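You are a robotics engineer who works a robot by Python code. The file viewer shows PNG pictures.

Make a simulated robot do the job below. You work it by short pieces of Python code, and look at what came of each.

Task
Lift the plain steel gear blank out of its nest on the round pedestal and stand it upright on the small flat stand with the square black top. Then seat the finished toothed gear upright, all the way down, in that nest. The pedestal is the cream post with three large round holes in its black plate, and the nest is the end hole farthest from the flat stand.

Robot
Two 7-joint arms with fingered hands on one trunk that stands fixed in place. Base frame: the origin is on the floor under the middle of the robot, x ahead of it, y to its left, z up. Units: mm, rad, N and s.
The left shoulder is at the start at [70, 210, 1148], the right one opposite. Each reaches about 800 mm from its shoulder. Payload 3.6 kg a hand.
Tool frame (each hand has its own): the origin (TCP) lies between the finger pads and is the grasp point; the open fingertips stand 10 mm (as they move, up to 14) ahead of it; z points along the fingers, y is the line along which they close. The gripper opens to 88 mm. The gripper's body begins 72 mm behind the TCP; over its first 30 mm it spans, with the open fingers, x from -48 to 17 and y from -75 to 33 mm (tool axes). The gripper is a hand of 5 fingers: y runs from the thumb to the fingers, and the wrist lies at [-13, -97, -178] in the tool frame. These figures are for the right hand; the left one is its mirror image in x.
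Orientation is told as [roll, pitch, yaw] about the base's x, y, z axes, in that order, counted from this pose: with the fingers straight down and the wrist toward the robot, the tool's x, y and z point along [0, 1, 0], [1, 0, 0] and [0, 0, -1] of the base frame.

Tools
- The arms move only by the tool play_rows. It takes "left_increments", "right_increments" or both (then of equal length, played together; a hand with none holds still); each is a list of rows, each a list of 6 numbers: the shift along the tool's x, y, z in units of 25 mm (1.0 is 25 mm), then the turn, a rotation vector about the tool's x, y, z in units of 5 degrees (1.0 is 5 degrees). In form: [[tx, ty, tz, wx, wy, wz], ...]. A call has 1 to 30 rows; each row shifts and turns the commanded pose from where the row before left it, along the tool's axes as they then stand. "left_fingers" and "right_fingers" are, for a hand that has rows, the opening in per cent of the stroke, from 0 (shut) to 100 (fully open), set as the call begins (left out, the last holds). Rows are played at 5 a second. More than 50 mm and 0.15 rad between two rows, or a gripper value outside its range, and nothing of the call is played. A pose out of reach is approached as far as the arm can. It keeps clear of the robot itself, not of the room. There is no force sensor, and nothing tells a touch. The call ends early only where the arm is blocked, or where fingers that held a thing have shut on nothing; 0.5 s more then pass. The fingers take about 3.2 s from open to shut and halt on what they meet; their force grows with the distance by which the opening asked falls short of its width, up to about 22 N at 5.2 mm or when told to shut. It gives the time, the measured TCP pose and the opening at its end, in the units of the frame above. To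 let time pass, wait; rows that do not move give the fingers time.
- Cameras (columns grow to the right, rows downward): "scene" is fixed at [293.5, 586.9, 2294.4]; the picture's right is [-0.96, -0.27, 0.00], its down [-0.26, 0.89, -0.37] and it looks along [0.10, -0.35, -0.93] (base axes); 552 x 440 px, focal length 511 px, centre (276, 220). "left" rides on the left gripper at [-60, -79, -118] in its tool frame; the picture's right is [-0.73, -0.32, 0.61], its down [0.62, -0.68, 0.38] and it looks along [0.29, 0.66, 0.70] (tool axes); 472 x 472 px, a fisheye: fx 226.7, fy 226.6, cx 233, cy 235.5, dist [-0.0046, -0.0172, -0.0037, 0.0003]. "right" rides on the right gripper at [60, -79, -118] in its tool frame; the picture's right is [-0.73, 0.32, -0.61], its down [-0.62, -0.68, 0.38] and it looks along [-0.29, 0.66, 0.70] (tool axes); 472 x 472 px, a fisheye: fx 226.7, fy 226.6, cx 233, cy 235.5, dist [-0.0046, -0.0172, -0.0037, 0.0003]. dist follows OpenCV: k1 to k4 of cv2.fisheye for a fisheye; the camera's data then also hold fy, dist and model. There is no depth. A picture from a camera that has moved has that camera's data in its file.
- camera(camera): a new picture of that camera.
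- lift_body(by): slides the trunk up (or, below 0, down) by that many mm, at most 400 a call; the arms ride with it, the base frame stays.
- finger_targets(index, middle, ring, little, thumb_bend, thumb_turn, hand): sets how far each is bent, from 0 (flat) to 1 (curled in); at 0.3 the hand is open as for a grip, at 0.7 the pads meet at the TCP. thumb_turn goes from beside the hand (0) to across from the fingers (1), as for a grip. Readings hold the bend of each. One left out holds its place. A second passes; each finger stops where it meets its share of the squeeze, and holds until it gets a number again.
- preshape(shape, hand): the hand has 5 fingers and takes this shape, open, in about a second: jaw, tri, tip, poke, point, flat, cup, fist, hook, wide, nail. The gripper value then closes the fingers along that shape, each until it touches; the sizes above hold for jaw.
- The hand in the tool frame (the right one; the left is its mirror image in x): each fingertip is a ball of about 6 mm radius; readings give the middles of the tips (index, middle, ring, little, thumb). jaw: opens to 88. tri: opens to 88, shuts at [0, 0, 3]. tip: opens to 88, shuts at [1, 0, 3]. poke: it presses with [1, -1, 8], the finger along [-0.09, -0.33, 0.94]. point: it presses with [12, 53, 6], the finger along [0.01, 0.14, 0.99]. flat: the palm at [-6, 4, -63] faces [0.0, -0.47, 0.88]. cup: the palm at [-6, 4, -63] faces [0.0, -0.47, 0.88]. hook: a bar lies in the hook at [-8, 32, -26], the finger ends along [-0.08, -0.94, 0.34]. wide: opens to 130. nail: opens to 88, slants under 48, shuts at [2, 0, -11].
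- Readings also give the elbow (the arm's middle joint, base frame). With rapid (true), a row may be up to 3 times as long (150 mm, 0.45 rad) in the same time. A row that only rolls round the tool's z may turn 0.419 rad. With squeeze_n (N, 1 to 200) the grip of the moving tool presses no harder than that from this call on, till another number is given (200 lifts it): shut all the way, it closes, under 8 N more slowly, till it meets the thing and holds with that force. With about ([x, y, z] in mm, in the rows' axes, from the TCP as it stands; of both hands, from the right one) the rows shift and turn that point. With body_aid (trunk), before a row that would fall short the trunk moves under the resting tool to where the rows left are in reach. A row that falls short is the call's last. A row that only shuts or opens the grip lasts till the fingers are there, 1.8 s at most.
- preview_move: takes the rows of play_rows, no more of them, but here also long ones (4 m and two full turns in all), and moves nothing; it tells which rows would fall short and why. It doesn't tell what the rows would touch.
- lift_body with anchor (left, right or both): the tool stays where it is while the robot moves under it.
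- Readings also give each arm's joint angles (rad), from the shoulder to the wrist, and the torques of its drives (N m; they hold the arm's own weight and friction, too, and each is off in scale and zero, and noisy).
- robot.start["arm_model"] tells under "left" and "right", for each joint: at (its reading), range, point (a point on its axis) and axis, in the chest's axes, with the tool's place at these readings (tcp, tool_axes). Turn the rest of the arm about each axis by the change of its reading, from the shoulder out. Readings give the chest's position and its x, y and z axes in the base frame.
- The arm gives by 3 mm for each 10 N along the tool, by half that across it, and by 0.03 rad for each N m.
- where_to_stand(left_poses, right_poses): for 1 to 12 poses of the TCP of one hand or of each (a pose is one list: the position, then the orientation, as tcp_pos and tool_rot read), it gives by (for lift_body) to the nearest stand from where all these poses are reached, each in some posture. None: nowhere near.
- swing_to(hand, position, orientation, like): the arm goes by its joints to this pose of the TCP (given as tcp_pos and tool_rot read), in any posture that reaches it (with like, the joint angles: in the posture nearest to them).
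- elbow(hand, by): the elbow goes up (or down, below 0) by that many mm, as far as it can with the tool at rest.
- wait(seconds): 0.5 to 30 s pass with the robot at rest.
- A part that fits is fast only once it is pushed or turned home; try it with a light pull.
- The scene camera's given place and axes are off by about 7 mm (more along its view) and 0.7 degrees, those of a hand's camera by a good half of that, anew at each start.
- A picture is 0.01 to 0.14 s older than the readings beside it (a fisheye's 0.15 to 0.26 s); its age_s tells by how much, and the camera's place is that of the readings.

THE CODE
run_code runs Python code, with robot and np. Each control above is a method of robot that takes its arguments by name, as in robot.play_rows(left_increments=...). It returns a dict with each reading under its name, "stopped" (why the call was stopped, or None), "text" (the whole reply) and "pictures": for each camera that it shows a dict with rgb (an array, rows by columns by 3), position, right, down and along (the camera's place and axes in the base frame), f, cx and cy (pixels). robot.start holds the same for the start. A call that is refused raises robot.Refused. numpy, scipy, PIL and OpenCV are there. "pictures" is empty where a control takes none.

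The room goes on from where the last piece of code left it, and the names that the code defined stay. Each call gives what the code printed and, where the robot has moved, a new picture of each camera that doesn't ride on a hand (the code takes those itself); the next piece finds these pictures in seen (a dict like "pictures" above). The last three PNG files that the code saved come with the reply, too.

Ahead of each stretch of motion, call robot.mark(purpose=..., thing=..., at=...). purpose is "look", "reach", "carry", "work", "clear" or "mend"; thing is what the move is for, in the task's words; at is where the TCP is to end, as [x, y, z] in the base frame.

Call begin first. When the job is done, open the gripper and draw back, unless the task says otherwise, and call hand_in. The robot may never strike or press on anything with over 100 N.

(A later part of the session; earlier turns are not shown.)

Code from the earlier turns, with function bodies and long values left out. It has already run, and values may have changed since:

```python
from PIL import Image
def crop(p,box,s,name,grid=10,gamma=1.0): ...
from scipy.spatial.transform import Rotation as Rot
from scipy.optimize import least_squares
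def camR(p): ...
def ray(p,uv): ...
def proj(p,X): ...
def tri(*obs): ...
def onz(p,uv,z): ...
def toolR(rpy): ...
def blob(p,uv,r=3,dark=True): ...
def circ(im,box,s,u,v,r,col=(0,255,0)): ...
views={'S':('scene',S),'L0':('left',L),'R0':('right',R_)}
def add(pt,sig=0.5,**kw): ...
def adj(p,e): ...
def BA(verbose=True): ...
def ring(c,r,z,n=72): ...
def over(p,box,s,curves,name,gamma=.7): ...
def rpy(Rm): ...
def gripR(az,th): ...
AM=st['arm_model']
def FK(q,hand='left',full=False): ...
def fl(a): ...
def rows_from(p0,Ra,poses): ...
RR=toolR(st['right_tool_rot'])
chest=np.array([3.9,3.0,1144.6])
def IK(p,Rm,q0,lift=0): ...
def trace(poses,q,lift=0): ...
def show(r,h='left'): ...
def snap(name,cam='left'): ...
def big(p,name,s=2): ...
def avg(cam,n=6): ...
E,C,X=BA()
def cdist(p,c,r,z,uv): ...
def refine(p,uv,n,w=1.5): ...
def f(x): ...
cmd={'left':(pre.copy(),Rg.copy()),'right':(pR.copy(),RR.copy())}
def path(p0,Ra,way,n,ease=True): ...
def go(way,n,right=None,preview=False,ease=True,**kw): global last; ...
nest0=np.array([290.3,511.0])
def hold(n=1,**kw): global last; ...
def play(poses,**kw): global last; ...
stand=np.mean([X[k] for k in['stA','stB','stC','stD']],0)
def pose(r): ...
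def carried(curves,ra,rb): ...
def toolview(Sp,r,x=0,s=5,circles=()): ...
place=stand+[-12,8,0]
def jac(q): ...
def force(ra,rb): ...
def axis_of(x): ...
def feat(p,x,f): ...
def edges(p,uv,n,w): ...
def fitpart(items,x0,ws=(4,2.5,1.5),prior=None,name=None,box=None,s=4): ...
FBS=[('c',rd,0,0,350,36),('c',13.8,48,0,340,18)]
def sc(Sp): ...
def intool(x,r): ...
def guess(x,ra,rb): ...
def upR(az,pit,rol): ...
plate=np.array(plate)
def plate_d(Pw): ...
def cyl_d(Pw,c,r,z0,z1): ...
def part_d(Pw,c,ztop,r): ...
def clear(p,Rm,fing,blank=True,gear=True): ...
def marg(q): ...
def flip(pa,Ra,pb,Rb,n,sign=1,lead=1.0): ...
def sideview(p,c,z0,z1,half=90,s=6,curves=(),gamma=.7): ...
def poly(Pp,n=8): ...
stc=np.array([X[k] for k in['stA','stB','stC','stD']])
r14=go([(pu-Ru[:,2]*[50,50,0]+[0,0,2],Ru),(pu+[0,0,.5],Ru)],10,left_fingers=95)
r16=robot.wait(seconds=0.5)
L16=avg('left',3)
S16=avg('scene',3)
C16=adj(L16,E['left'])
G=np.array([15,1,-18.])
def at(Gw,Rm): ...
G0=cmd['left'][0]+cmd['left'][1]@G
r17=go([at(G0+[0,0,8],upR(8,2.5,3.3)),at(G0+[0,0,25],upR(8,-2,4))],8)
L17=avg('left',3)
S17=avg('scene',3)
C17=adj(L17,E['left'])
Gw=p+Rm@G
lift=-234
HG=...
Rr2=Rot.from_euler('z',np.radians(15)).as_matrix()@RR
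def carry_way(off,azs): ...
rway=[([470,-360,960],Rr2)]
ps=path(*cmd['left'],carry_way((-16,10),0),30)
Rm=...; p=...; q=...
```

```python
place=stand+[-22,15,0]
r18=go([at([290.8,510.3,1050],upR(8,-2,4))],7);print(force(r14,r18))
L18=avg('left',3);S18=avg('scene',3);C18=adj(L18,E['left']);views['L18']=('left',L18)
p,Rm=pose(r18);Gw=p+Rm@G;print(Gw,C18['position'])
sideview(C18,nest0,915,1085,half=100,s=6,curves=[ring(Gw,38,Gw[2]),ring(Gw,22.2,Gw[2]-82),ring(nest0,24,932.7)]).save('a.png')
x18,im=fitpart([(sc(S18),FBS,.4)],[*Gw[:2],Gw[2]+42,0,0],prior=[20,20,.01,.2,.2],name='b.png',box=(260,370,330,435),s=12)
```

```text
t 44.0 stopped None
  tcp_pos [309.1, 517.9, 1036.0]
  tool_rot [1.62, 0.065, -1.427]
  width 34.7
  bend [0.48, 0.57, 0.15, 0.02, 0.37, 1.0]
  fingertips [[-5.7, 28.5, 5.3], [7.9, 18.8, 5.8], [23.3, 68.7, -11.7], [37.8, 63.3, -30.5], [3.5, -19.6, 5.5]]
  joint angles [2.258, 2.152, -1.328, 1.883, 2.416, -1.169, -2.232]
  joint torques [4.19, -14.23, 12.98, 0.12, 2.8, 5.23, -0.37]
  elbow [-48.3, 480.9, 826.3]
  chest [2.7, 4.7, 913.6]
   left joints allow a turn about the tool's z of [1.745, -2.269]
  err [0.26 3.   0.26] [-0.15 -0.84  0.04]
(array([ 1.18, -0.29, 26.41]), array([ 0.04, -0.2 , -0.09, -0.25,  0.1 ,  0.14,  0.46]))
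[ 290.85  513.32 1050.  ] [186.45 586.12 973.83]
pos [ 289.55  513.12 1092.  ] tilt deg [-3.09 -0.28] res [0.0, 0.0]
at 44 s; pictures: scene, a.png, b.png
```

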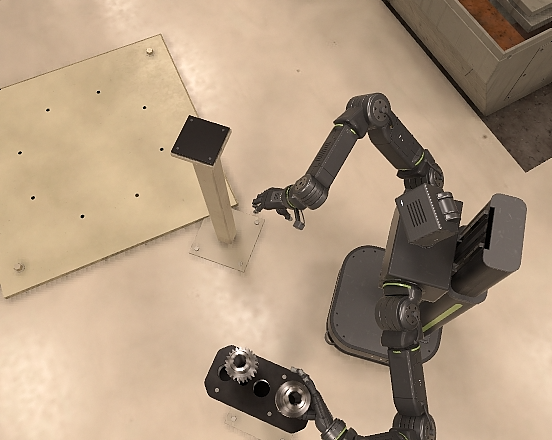

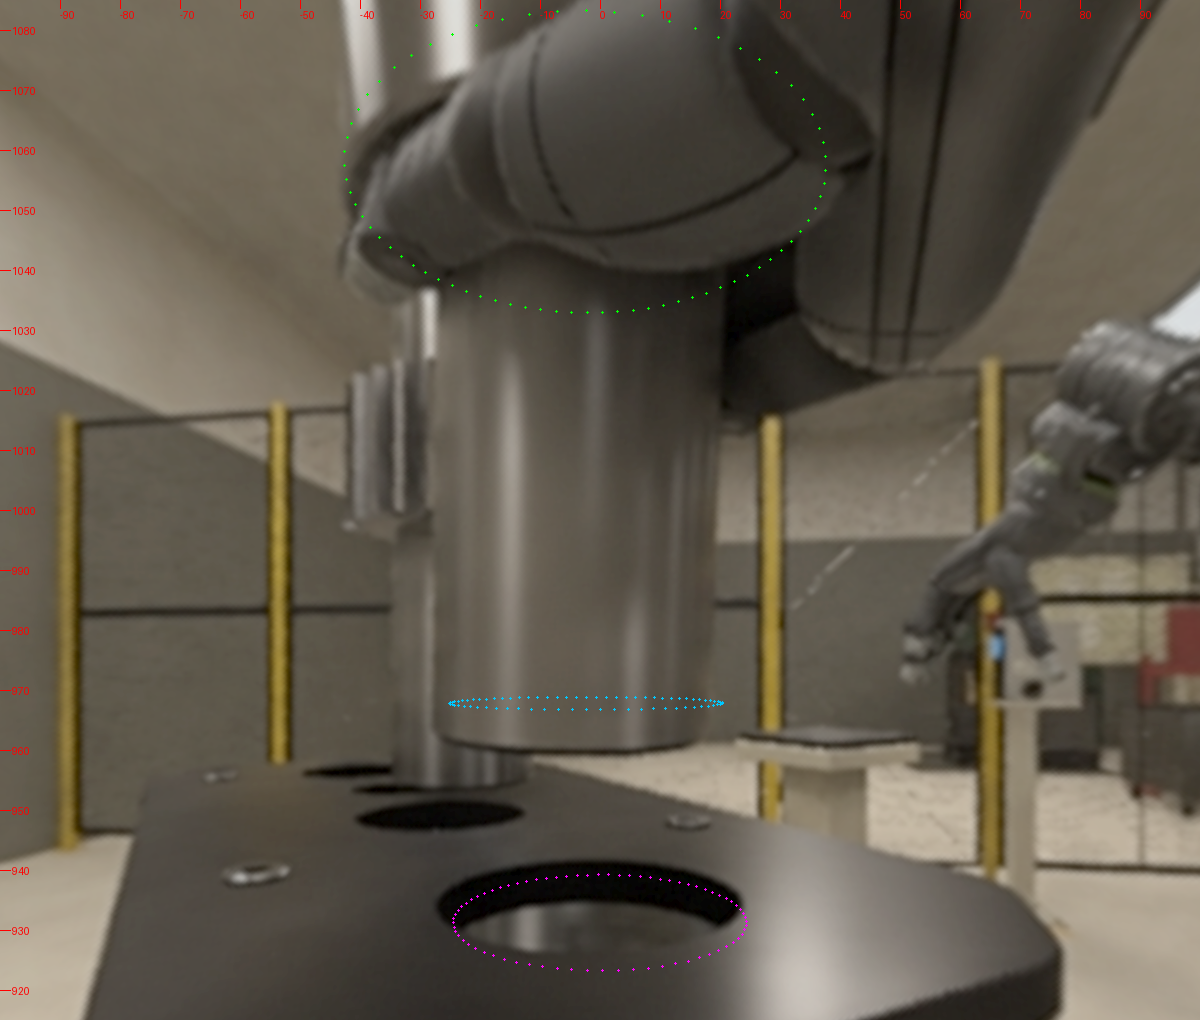

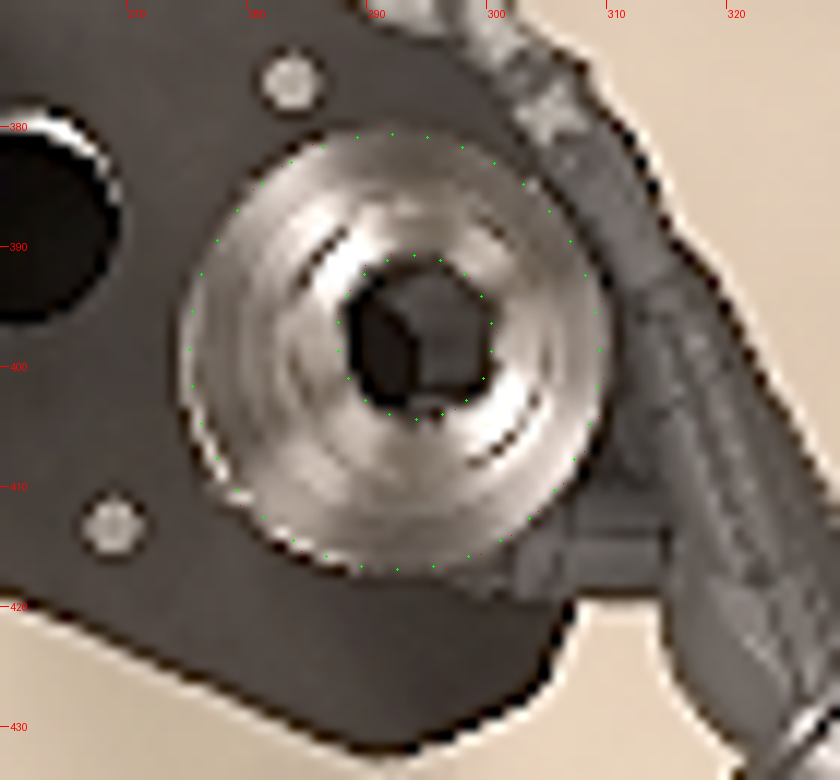

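```python
way=[at([315,425,1078],upR(5,-1.5,4)),at([395,320,1083],upR(0,-1,4)),at([500,185,1072],upR(0,-.5,4)),at([630,15,1048],upR(0,0,4)),at(place+[0,0,91+25],upR(0,0,4))]
go(way,30,right=rway,preview=True)
r19=go(way,30,right=rway);show(r19,'right')
L19=avg('left',4);S19=avg('scene',4);R19=avg('right',4);C19=adj(L19,E['left']);views['L19']=('left',L19);views['R19']=('right',R19);CR19=adj(R19,E['right'])
p,Rm=pose(r19);Gw=p+Rm@G;print(Gw,C19['position'])
cv_=[ring(Gw,38,Gw[2]),ring(Gw,22.2,Gw[2]-91),poly(stc,20)]
sideview(C19,Gw,860,1040,half=120,s=5,curves=cv_).save('a.png')
sideview(CR19,Gw,850,1120,half=130,s=4,curves=cv_).save('b.png')
```

```text
max step 32.41434105862716 0.027182331388680696
every row is in reach
t 48.5 stopped stopped in row 17 (left hand): the arm was blocked; the commanded pose is now the measured one
  tcp_pos [524.4, 181.0, 1056.4]
  tool_rot [1.606, 0.076, -1.573]
  width 34.8
  bend [0.47, 0.56, 0.15, 0.02, 0.37, 1.0]
  fingertips [[-6.2, 28.2, 5.5], [7.9, 18.8, 5.8], [23.3, 68.7, -11.7], [37.8, 63.3, -30.5], [3.5, -19.6, 5.5]]
  joint angles [1.943, 1.269, -1.396, 2.215, 1.143, -0.518, -0.869]
  joint torques [19.61, -2.35, 16.88, -6.0, -2.58, 4.25, -0.41]
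  elbow [177.8, 492.4, 962.7]
  chest [4.3, 2.0, 916.6]
   left joints allow a turn about the tool's z of [2.967, -2.967]
   right joints allow a turn about the tool's z of [1.222, -0.698]
   stopped in row 17 (left hand) the arm was blocked; the commanded pose is now the measured one
  err [-244.56  332.51   63.09] [ 0.35 -2.01 -0.27]
t 48.5 stopped stopped in row 17 (left hand): the arm was blocked; the commanded pose is now the measured one
  tcp_pos [471.7, -154.9, 963.6]
  tool_rot [-0.004, 0.006, 0.134]
  width 87.5
  bend [0.3, 0.3, 0.3, 0.3, 0.3, 0.97]
  fingertips [[5.0, 48.4, 2.6], [-8.3, 50.0, 3.3], [-23.2, 49.3, 0.9], [-36.1, 48.4, -16.2], [0.0, -50.5, 1.1]]
  joint angles [2.601, 0.813, -2.046, 1.967, -1.353, 1.232, -2.196]
  joint torques [5.48, -2.17, 3.17, -2.64, -0.52, -0.53, -0.05]
  elbow [200.8, -413.0, 1104.5]
  chest [4.3, 2.0, 916.6]
   left joints allow a turn about the tool's z of [2.967, -2.967]
   right joints allow a turn about the tool's z of [1.222, -0.698]
   stopped in row 17 (left hand) the arm was blocked; the commanded pose is now the measured one
[ 505.88  178.95 1070.64] [410.32 265.71 997.08]
at 48 s; pictures: scene, a.png, b.png
```

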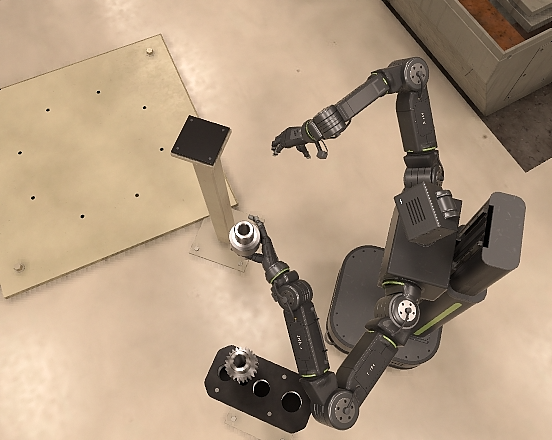

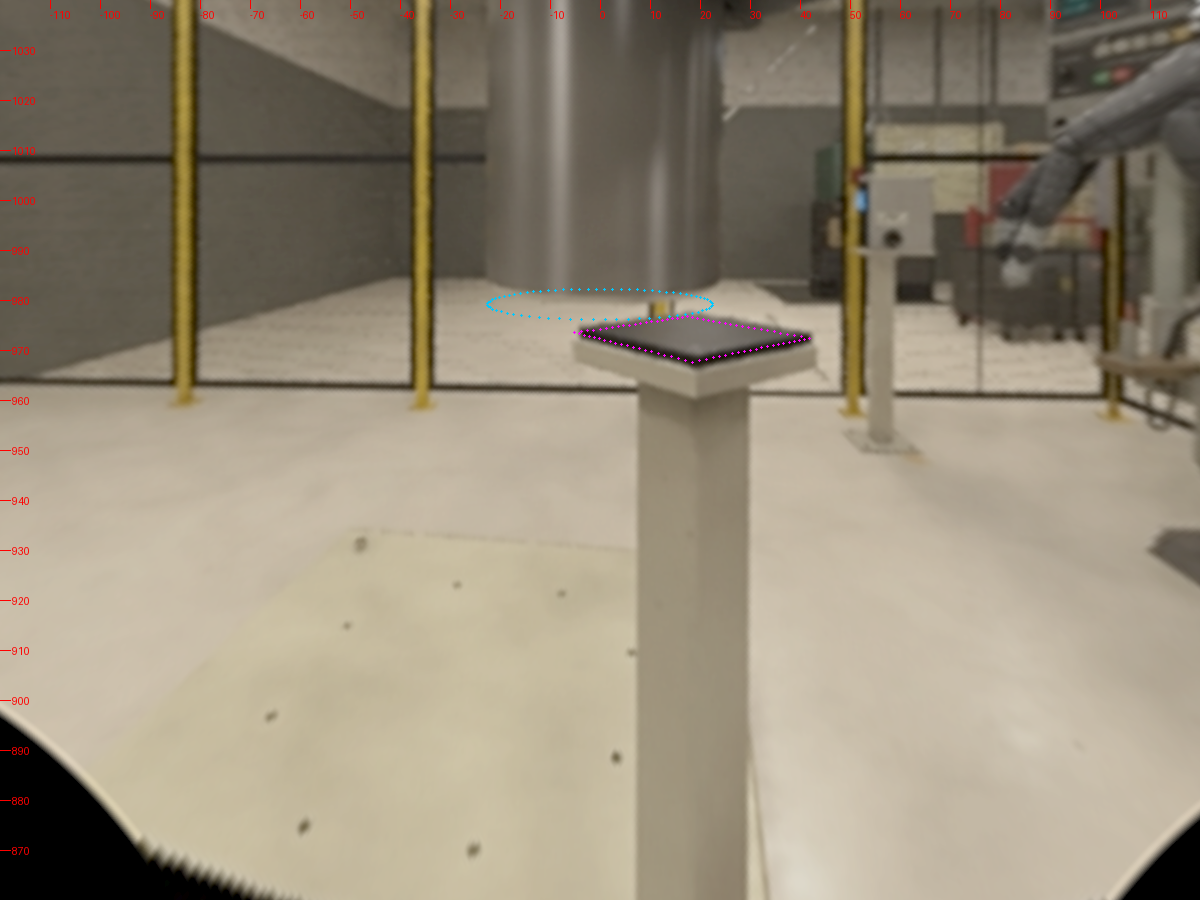

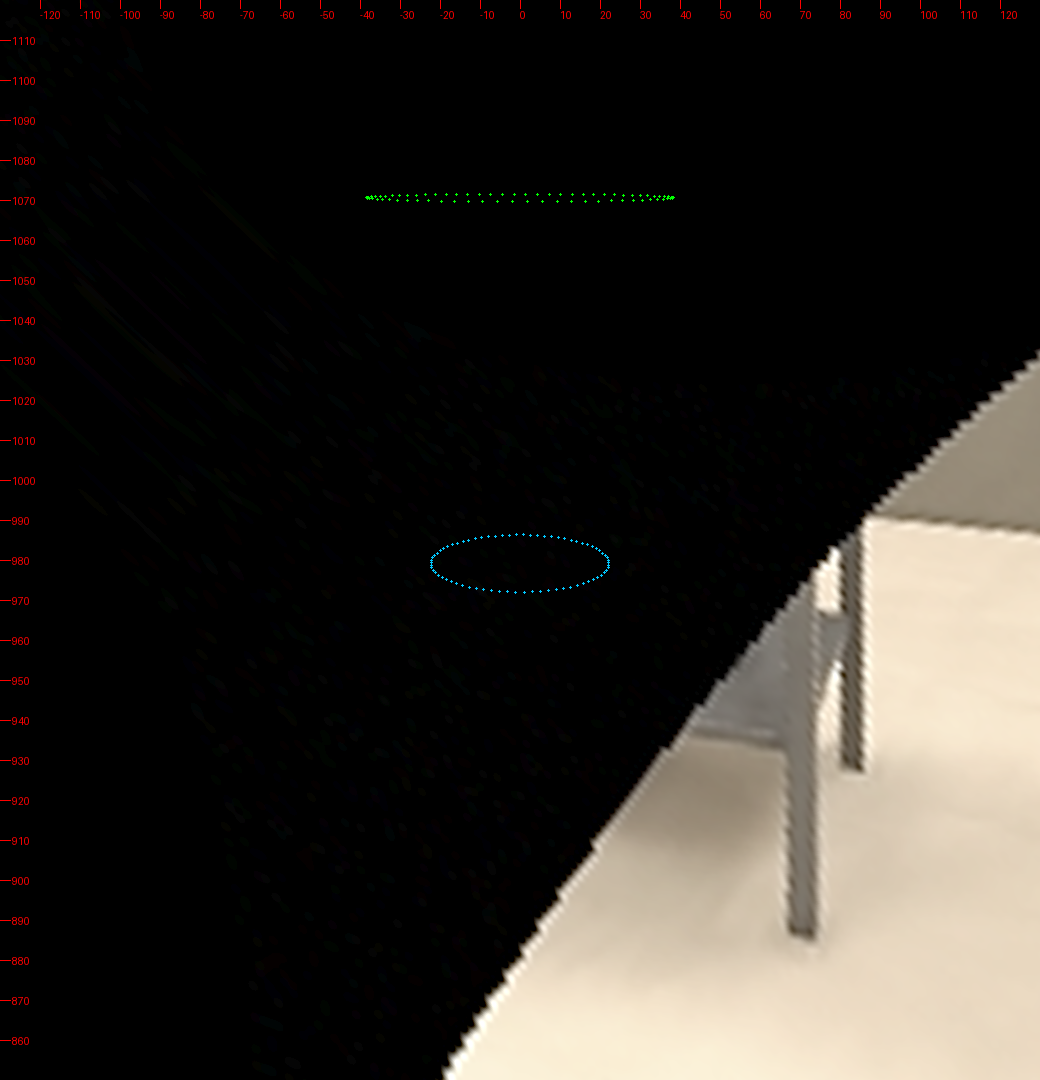

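```python
cmd['left']=pose(r19);cmd['right']=(np.array(r19['right_tcp_pos']),toolR(r19['right_tool_rot']))
S19=avg('scene',4)
q=np.array(r19['left_joint angles']);pts=FK(q,full=True)[2]+chest+[0,0,-231];print(pts.round())
over(sc(S19),(195,200,440,440),5,[np.linspace(pts[1],pts[3],20),np.linspace(pts[3],pts[4],10),np.linspace(pts[4],pts[5],20),poly(plate),ring(pts[3],55,pts[3][2]),ring(pts[4],50,pts[4][2])],'a.png')
a=crop(S18,(195,330,280,410),7,None,gamma=.7);b=crop(S19,(195,330,280,410),7,None,gamma=.7)
W=Image.new('RGB',(1190,560));W.paste(a,(0,0));W.paste(b,(595,0));W.save('b.png')
print(r19['text'])
```

```text
[[  72.  144.  914.]
 [  72.  211.  914.]
 [  98.  299.  924.]
 [ 181.  496.  963.]
 [ 246.  438. 1005.]
 [ 342.  278. 1072.]
 [ 386.  244. 1072.]]
time_s: 48.5
left_tcp_pos: [524.4, 181.0, 1056.4]
left_tool_rot: [1.606, 0.076, -1.573]
left_width: 34.8
left_shape: fingers
left_bend: [0.47, 0.56, 0.15, 0.02, 0.37, 1.0]
left_fingertips: [[-6.2, 28.2, 5.5], [7.9, 18.8, 5.8], [23.3, 68.7, -11.7], [37.8, 63.3, -30.5], [3.5, -19.6, 5.5]]
left_joint angles: [1.943, 1.269, -1.396, 2.215, 1.143, -0.518, -0.869]
left_joint torques: [19.61, -2.35, 16.88, -6.0, -2.58, 4.25, -0.41]
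left_elbow: [177.8, 492.4, 962.7]
right_tcp_pos: [471.7, -154.9, 963.6]
right_tool_rot: [-0.004, 0.006, 0.134]
right_width: 87.5
right_shape: jaw
right_bend: [0.3, 0.3, 0.3, 0.3, 0.3, 0.97]
right_fingertips: [[5.0, 48.4, 2.6], [-8.3, 50.0, 3.3], [-23.2, 49.3, 0.9], [-36.1, 48.4, -16.2], [0.0, -50.5, 1.1]]
right_joint angles: [2.601, 0.813, -2.046, 1.967, -1.353, 1.232, -2.196]
right_joint torques: [5.48, -2.17, 3.17, -2.64, -0.52, -0.53, -0.05]
right_elbow: [200.8, -413.0, 1104.5]
left joints allow a turn about the tool's z of: [2.967, -2.967]
right joints allow a turn about the tool's z of: [1.222, -0.698]
trunk travel left (down, up): [-451.0, 489.0]
chest position: [4.3, 2.0, 916.6]
chest axes: [[1.0, -0.0005, -0.0049], [0.0005, 1.0, -0.0016], [0.0049, 0.0016, 1.0]]
stopped in row 17 (left hand): the arm was blocked; the commanded pose is now the measured one
at 48 s; pictures: a.png, b.png
```

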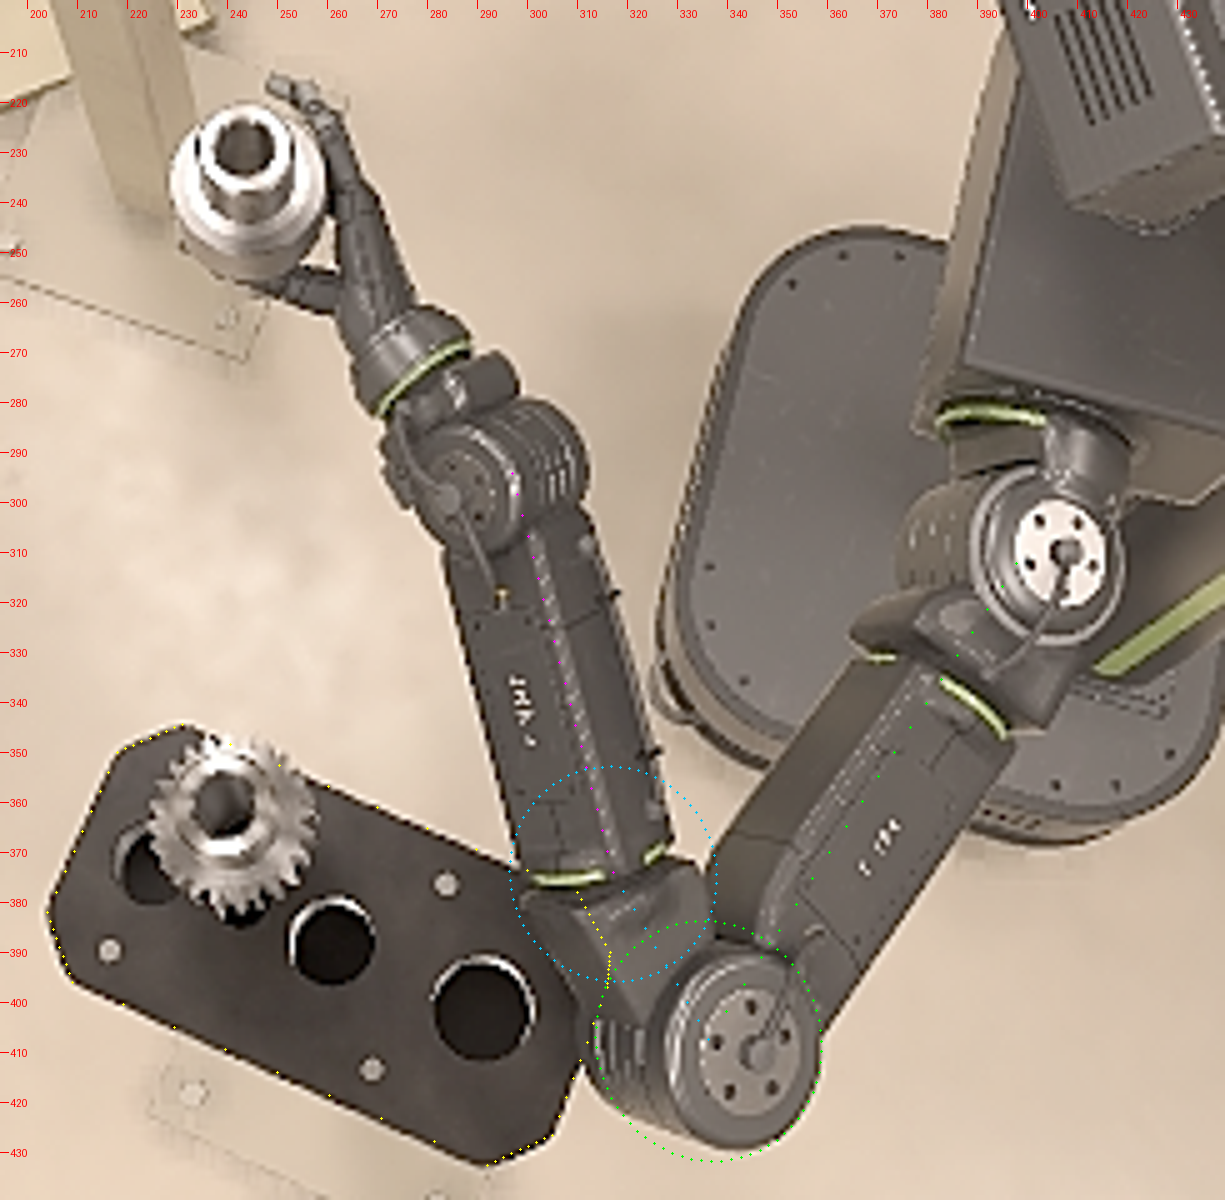

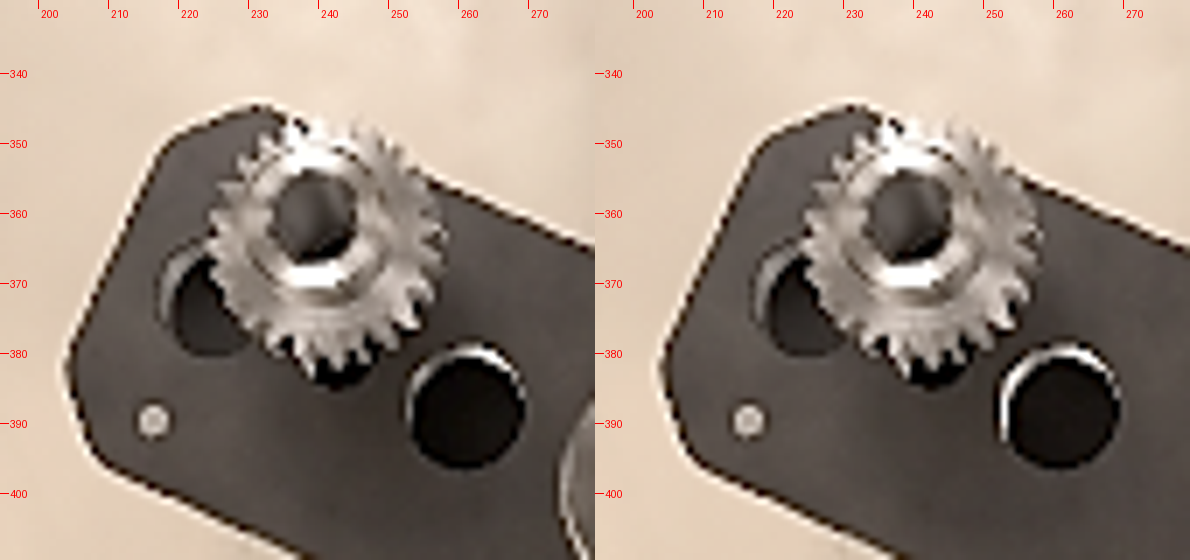

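```python
def armpts(q,lf):
    pts=FK(q,full=True)[2]+chest+[0,0,lf];a=jac(q)[3,3:];a/=np.linalg.norm(a)
    e1=np.cross(a,[1,0,0.01]);e1/=np.linalg.norm(e1);e2=np.cross(a,e1);ph=np.linspace(0,2*np.pi,16,endpoint=False)[:,None]
    rim=np.concatenate([pts[3]+h*a+42*(np.cos(ph)*e1+np.sin(ph)*e2) for h in(-50,0,50)])
    Pw=np.concatenate([rim,np.linspace(pts[1],pts[3],8),np.linspace(pts[3],pts[4],4),np.linspace(pts[4],pts[5],7)])
    return Pw,np.r_[np.full(len(rim),2),np.full(8,52),np.full(4,52),np.full(7,48)],pts
def armclear(q,lf,gear=True,extra=None):
    Pw,rad,pts=armpts(q,lf)
    s='ARM plate %.0f'%(plate_d(Pw)-rad).min()
    s+=' post %.0f'%(cyl_d(Pw,plate.mean(0),60,0,880)-rad).min()
    if gear: s+=' gear %.0f'%(part_d(Pw,X['gtop'],1107.5,42)-rad).min()
    s+=' stand %.0f'%(cyl_d(Pw,stand,105,0,893)-rad).min()
    return s+' elb '+str(pts[3].round())
q=np.array(r19['left_joint angles']);Pw,rad,pts=armpts(q,-231);print(jac(q)[3,3:]);print(Pw[:48][np.argsort(-Pw[:48,0])[:6]].round())
lf=-231+120
p0=cmd['left'][0]+[0,0,120]
way=[at([590,68,1185],upR(0,0,4)),at([680,-52,1130],upR(0,0,4)),at(place+[0,0,91+25],upR(0,0,4))]
for p,Rm in path(p0,cmd['left'][1],way,22)[::2]+way[-1:]:
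    q,e=IK(p,Rm,q,lf);print(p.round(),q,round(e,1),armclear(q,lf))
```

```text
[ 0.51 -0.05 -0.86]
[[242. 495. 941.]
 [240. 511. 939.]
 [240. 478. 941.]
 [232. 524. 933.]
 [232. 465. 937.]
 [220. 533. 926.]]
[ 526.  178. 1176.] [ 1.81  1.24 -1.26  2.2   1.14 -0.55 -0.89] 0.0 ARM plate 88 post 167 gear 91 stand 541 elb [ 192.  493. 1073.]
[ 543.  157. 1176.] [ 1.75  1.14 -1.2   2.15  1.06 -0.61 -0.84] 0.0 ARM plate 75 post 149 gear 72 stand 519 elb [ 221.  479. 1072.]
[ 572.  118. 1174.] [ 1.72  0.96 -1.2   2.06  0.94 -0.66 -0.78] 0.0 ARM plate 74 post 135 gear 53 stand 478 elb [ 266.  448. 1074.]
[ 603.   76. 1171.] [ 1.7   0.8  -1.22  1.93  0.85 -0.69 -0.74] 0.0 ARM plate 78 post 135 gear 41 stand 435 elb [ 303.  412. 1076.]
[ 634.   35. 1162.] [ 1.67  0.64 -1.23  1.79  0.76 -0.68 -0.73] 0.0 ARM plate 84 post 136 gear 41 stand 391 elb [ 332.  372. 1071.]
[ 665.   -5. 1143.] [ 1.62  0.48 -1.23  1.64  0.67 -0.66 -0.74] 0.0 ARM plate 98 post 143 gear 61 stand 341 elb [ 356.  330. 1058.]
[ 693.  -43. 1120.] [ 1.57  0.34 -1.23  1.47  0.59 -0.6  -0.75] 0.0 ARM plate 125 post 161 gear 93 stand 292 elb [ 370.  289. 1044.]
[ 718.  -77. 1093.] [ 1.56  0.22 -1.29  1.3   0.51 -0.51 -0.7 ] 0.0 ARM plate 155 post 187 gear 127 stand 245 elb [ 378.  251. 1039.]
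[ 740. -109. 1058.] [ 1.56  0.1  -1.39  1.1   0.4  -0.4  -0.56] 0.0 ARM plate 187 post 215 gear 166 stand 194 elb [ 380.  212. 1036.]
[ 759. -136. 1019.] [ 1.54 -0.04 -1.48  0.86  0.25 -0.27 -0.39] 0.0 ARM plate 222 post 247 gear 209 stand 144 elb [ 377.  169. 1027.]
[ 768. -150.  996.] [ 1.51 -0.14 -1.52  0.69  0.12 -0.19 -0.26] 0.0 ARM plate 233 post 266 gear 238 stand 117 elb [ 372.  141. 1019.]
[ 769. -152.  993.] [ 1.51 -0.15 -1.53  0.67  0.1  -0.17 -0.22] 0.0 ARM plate 235 post 269 gear 242 stand 114 elb [ 371.  137. 1019.]
at 48 s; pictures: none, as the robot has not moved
```

```python
robot.mark(purpose='mend',thing='plain steel gear blank',at=fl(p0))
r20=robot.lift_body(by=120);show(r20);last=r20
cmd['left']=pose(r20);cmd['right']=(np.array(r20['right_tcp_pos']),toolR(r20['right_tool_rot']))
rway=[([470,-380,980],Rr2)]
go(way,24,right=rway,preview=True)
```

```text
t 50.7 stopped None
  tcp_pos [524.7, 184.0, 1176.6]
  tool_rot [1.61, 0.072, -1.575]
  width 34.8
  bend [0.47, 0.56, 0.15, 0.02, 0.37, 1.0]
  fingertips [[-6.2, 28.2, 5.5], [7.9, 18.8, 5.8], [23.3, 68.7, -11.7], [37.8, 63.3, -30.5], [3.5, -19.6, 5.5]]
  joint angles [1.936, 1.272, -1.393, 2.215, 1.143, -0.513, -0.873]
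  joint torques [20.0, -2.98, 17.39, -5.77, -2.42, 4.36, -0.43]
  elbow [176.7, 494.4, 1082.4]
  chest [5.8, 2.0, 1034.4]
max step 24.593719234504803 0.008254074576609718
every row is in reach
at 51 s; pictures: scene
```

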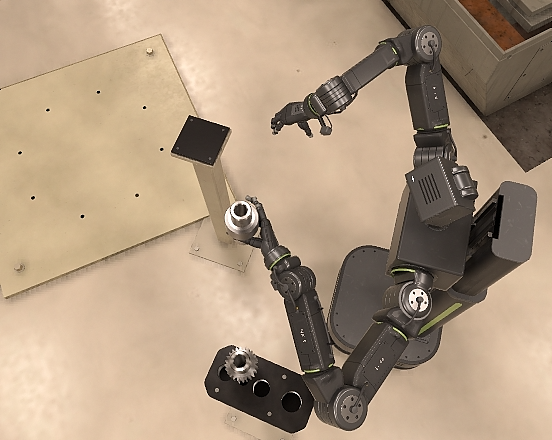

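```python
for uv in [(487,115),(385,0),(551,83)]: print(onz(C['S'],uv,0))
rngR=np.array(AM['right']['range']);qr=np.array(r20['right_joint angles'])
for p,Rm in path(*cmd['right'],rway,8):
    qq=qr.copy()
    s_=least_squares(lambda q:np.r_[FK(q,'right')[0]+chest+[0,0,lf]-p,300*Rot.from_matrix(FK(q,'right')[1]@Rm.T).as_rotvec(),.5*(q-qq)],np.clip(qr,rngR[:,0]+1e-3,rngR[:,1]-1e-3),bounds=(rngR[:,0],rngR[:,1]));qr=s_.x
    print(p.round(),(FK(qr,'right',True)[2][3]+chest+[0,0,lf]).round())
```

```text
[ -332.62 -1194.29     0.  ]
[  340.73 -1833.65     0.  ]
[ -639.72 -1492.54     0.  ]
[ 472. -164. 1079.] [ 201. -419. 1219.]
[ 472. -188. 1069.] [ 193. -436. 1203.]
[ 471. -227. 1051.] [ 178. -461. 1176.]
[ 471. -268. 1031.] [ 160. -483. 1144.]
[ 471. -310. 1012.] [ 143. -498. 1114.]
[ 470. -349.  994.] [ 128. -507. 1087.]
[ 470. -372.  984.] [ 120. -511. 1074.]
[ 470. -380.  980.] [ 117. -512. 1070.]
at 51 s; pictures: none, as the robot has not moved
```

```python
robot.mark(purpose='carry',thing='plain steel gear blank',at=fl(at(place+[0,0,88],upR(0,0,4))[0]))
r21=go(way,24,right=rway);print(r21['right_tcp_pos'])
L21=avg('left',4);S21=avg('scene',4);R21=avg('right',4);C21=adj(L21,E['left']);views['L21']=('left',L21);views['R21']=('right',R21);CR21=adj(R21,E['right'])
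p,Rm=pose(r21);Gw=p+Rm@G;print(Gw,C21['position'],CR21['position'])
cv_=[ring(Gw,38,Gw[2]-3),ring(Gw,22.2,Gw[2]-88),poly(stc,20)]
sideview(C21,Gw,860,1040,half=120,s=5,curves=cv_).save('a.png')
sideview(CR21,Gw,830,1120,half=130,s=4,curves=cv_).save('b.png')
```

```text
t 58.8 stopped None
  tcp_pos [772.5, -155.3, 992.0]
  tool_rot [1.563, 0.078, -1.568]
  width 34.7
  bend [0.47, 0.56, 0.15, 0.02, 0.37, 1.0]
  fingertips [[-6.2, 28.2, 5.5], [7.9, 18.8, 5.8], [23.3, 68.7, -11.7], [37.8, 63.3, -30.5], [3.5, -19.6, 5.5]]
  joint angles [1.447, -0.15, -1.328, 0.695, 0.286, -0.213, -0.628]
  joint torques [35.07, -2.61, 10.35, 5.24, -1.73, 3.21, -0.07]
  elbow [370.9, 133.2, 1005.8]
  chest [6.8, -3.8, 1035.2]
   left joints allow a turn about the tool's z of [0.175, -0.349]
   right joints allow a turn about the tool's z of [0.698, 0.0]
  err [ 3.54 -3.79 -1.31] [0.47 0.45 0.19]
[466.6, -380.6, 982.3]
[ 754.62 -157.53 1007.02] [657.28 -71.36 935.95] [ 377.62 -341.72 1094.81]
at 59 s; pictures: scene, a.png, b.png
```

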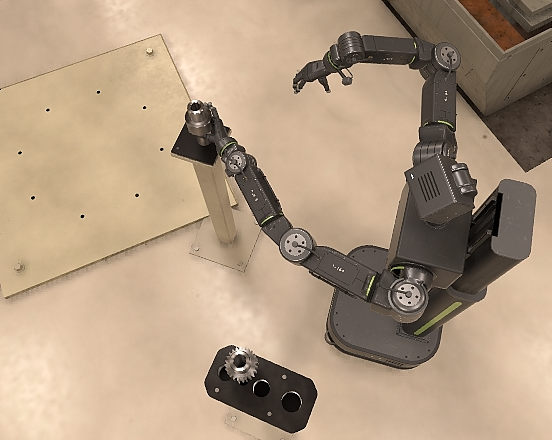

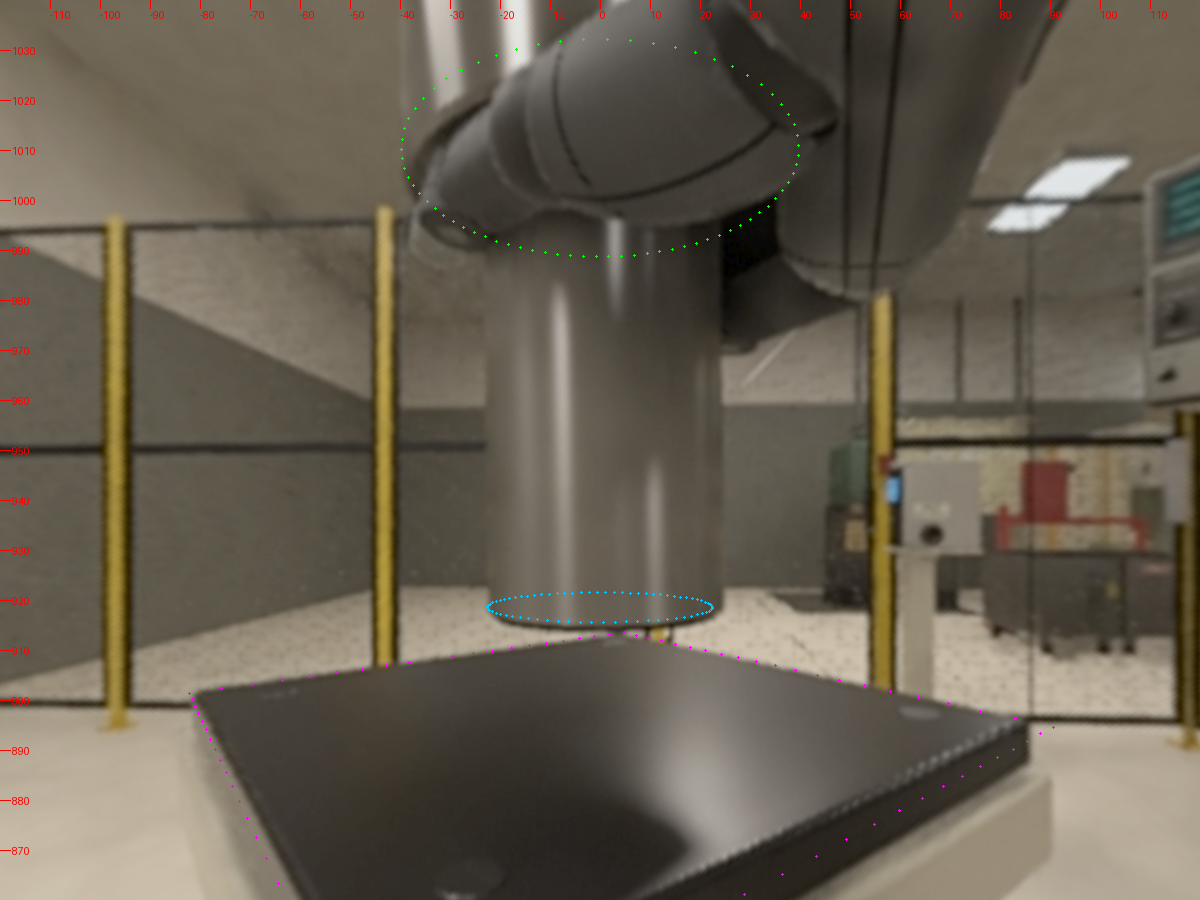

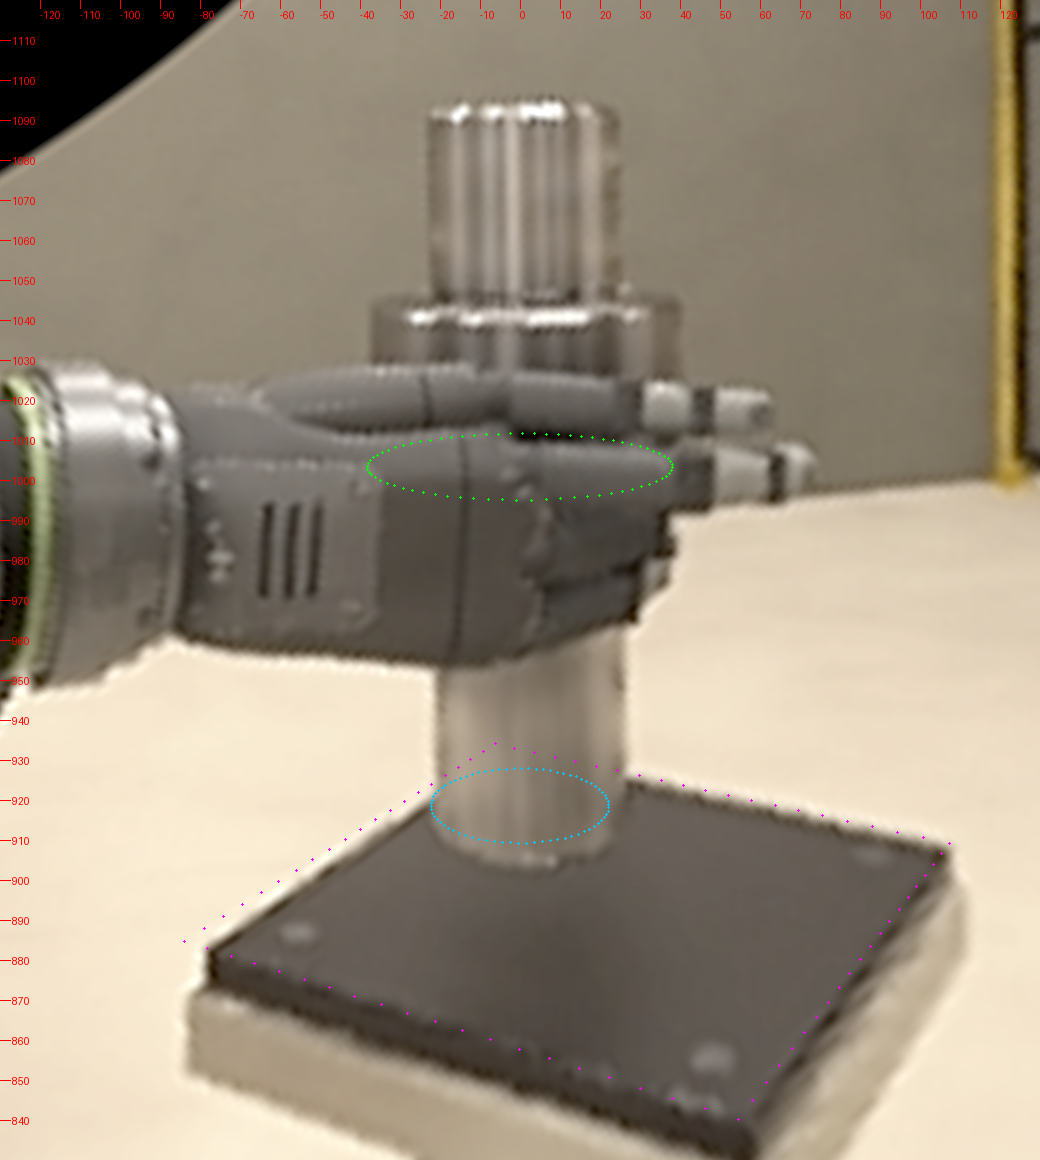

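```python
pc,Rc=cmd['left']
dz=[2,7,13,19,23,26,29,31,32]
r22=play([(pc-[0,0,d],Rc) for d in dz]);print(force(r21,r22))
L22=avg('left',3);R22=avg('right',3);C22=adj(L22,E['left']);CR22=adj(R22,E['right'])
print(C22['position'])
cv_=[ring(Gw,22.2,892),poly(stc,20)]
sideview(C22,Gw,860,1040,half=120,s=5,curves=cv_).save('a.png')
sideview(CR22,Gw,830,1120,half=130,s=4,curves=cv_).save('b.png')
```

```text
t 63.4 stopped None
  tcp_pos [771.3, -155.6, 965.1]
  tool_rot [1.557, 0.068, -1.569]
  width 35.1
  bend [0.48, 0.56, 0.15, 0.02, 0.37, 1.0]
  fingertips [[-5.1, 28.9, 4.8], [9.5, 18.8, 6.1], [23.3, 68.7, -11.7], [37.8, 63.3, -30.5], [6.3, -19.9, 3.4]]
  joint angles [1.377, -0.173, -1.264, 0.658, 0.188, -0.178, -0.621]
  joint torques [21.18, -3.64, 5.73, 4.59, -0.48, 1.37, -0.2]
  elbow [363.3, 130.0, 988.7]
  chest [5.7, -3.6, 1035.0]
   left joints allow a turn about the tool's z of [0.175, -0.349]
  err [ 2.34 -4.09  3.79] [-0.1   0.79  0.16]
(array([-24.23,  10.43, -16.62]), array([-0.76, -0.76, -0.08,  0.1 ,  0.04, -0.17, -0.74]))
[654.77 -71.69 909.64]
at 63 s; pictures: scene, a.png, b.png
```

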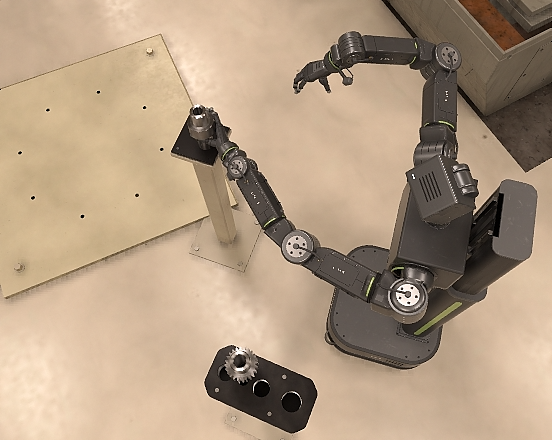

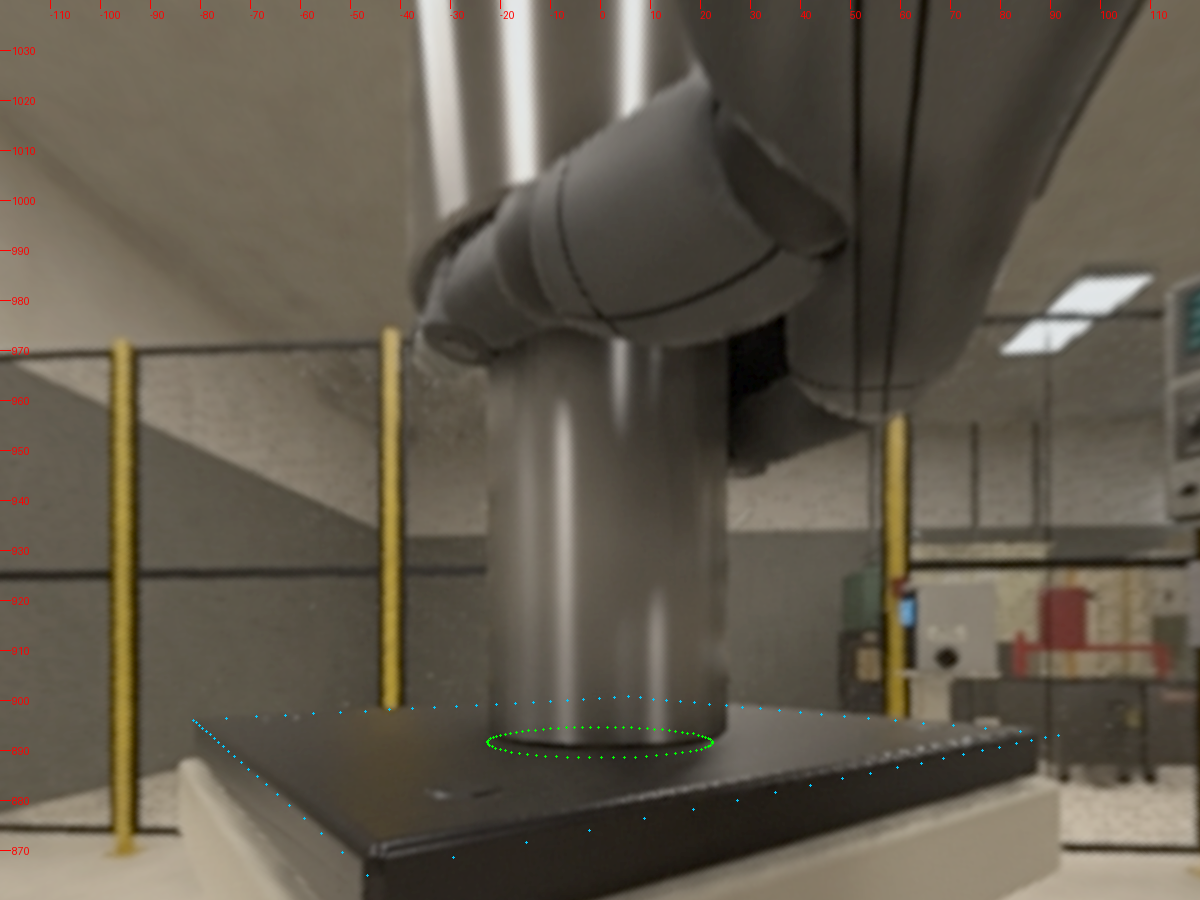

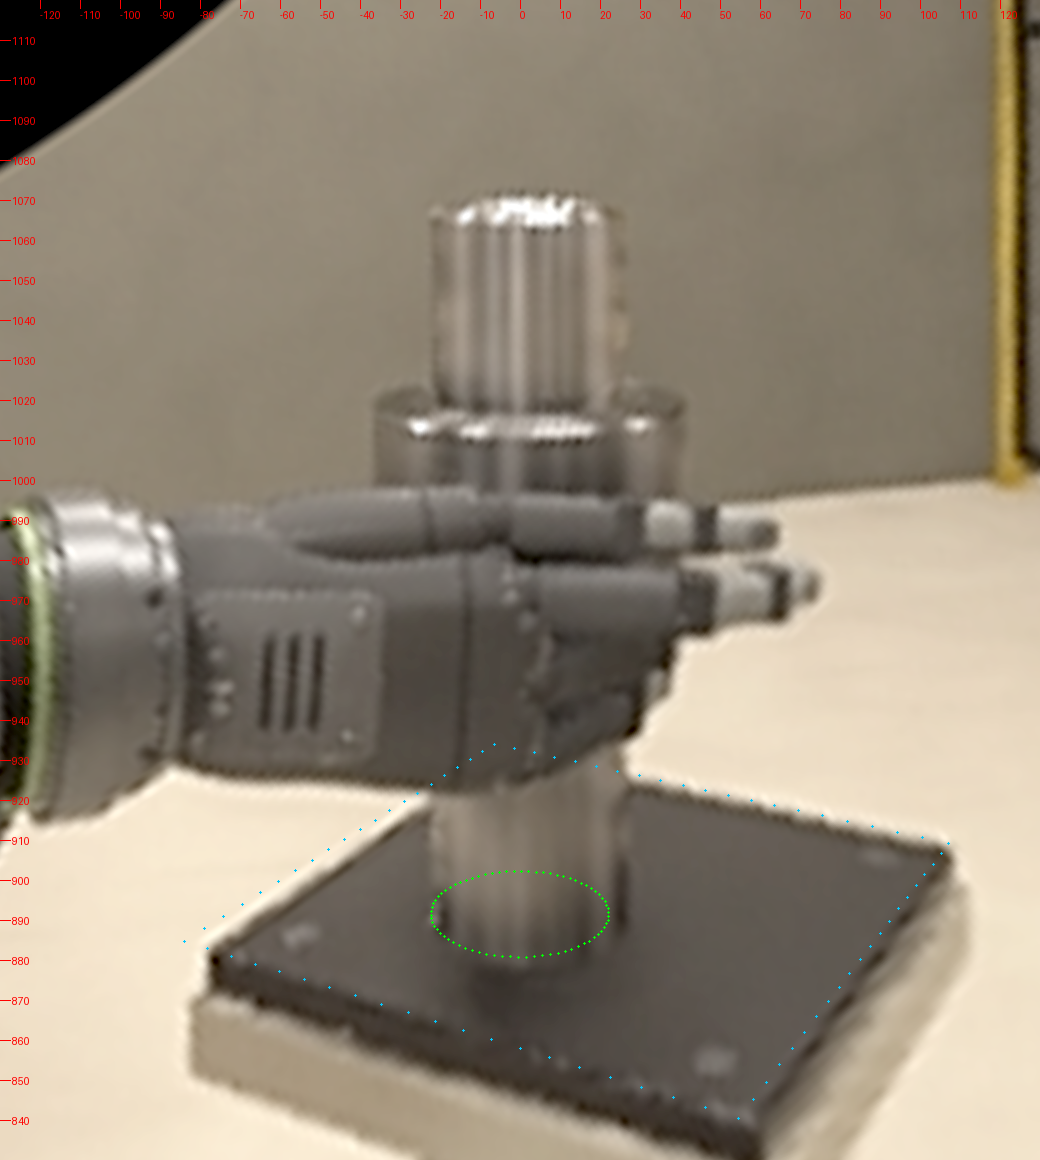

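```python
pc,Rc=cmd['left']
r23=play([(pc-[0,0,2.5],Rc),(pc-[0,0,5],Rc)])
robot.mark(purpose='clear',thing='plain steel gear blank',at=fl(pc+[-90,15,0]))
r24=robot.finger_targets(index=0.22,middle=0.22,thumb_bend=0.05,hand='left');show(r24);last=r24
L24=avg('left',2);R24=avg('right',2);S24=avg('scene',2);C24=adj(L24,E['left']);CR24=adj(R24,E['right'])
sideview(C24,Gw,860,1040,half=120,s=5,curves=cv_).save('a.png')
sideview(CR24,Gw,830,1120,half=130,s=3,curves=cv_).save('b.png')
crop(S24,(165,90,255,185),9,'c.png',gamma=.7)
```

```text
t 64.4 stopped None
  tcp_pos [769.5, -155.4, 963.4]
  tool_rot [1.557, 0.063, -1.569]
  width 36.1
  bend [0.48, 0.56, 0.15, 0.02, 0.36, 1.0]
  fingertips [[-5.1, 28.9, 4.8], [10.0, 18.9, 5.0], [23.3, 68.7, -11.7], [37.8, 63.3, -30.5], [7.6, -20.9, 3.8]]
  joint angles [1.368, -0.175, -1.253, 0.654, 0.182, -0.173, -0.623]
  joint torques [15.08, -2.51, 2.47, 3.42, -0.08, 0.46, -0.1]
  elbow [362.1, 129.3, 985.0]
  chest [2.3, -2.5, 1035.8]
   left joints allow a turn about the tool's z of [0.175, -0.349]
  err [ 0.54 -3.89  7.09] [-0.39  0.79  0.16]
t 66.5 stopped None
  tcp_pos [766.7, -151.8, 955.7]
  tool_rot [1.568, 0.075, -1.569]
  width 104.8
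  bend [0.24, 0.22, 0.15, 0.02, 0.02, 1.0]
  fingertips [[-6.1, 55.8, -0.5], [8.8, 61.6, 1.9], [23.3, 68.7, -11.7], [37.8, 63.3, -30.5], [17.9, -60.9, -6.7]]
  joint angles [1.332, -0.164, -1.215, 0.679, 0.119, -0.175, -0.632]
  joint torques [16.14, -1.4, 3.74, 2.93, -0.13, 0.38, 0.02]
  elbow [360.6, 133.2, 974.2]
  chest [2.1, -2.9, 1036.1]
at 67 s; pictures: scene, a.png, b.png, c.png
```

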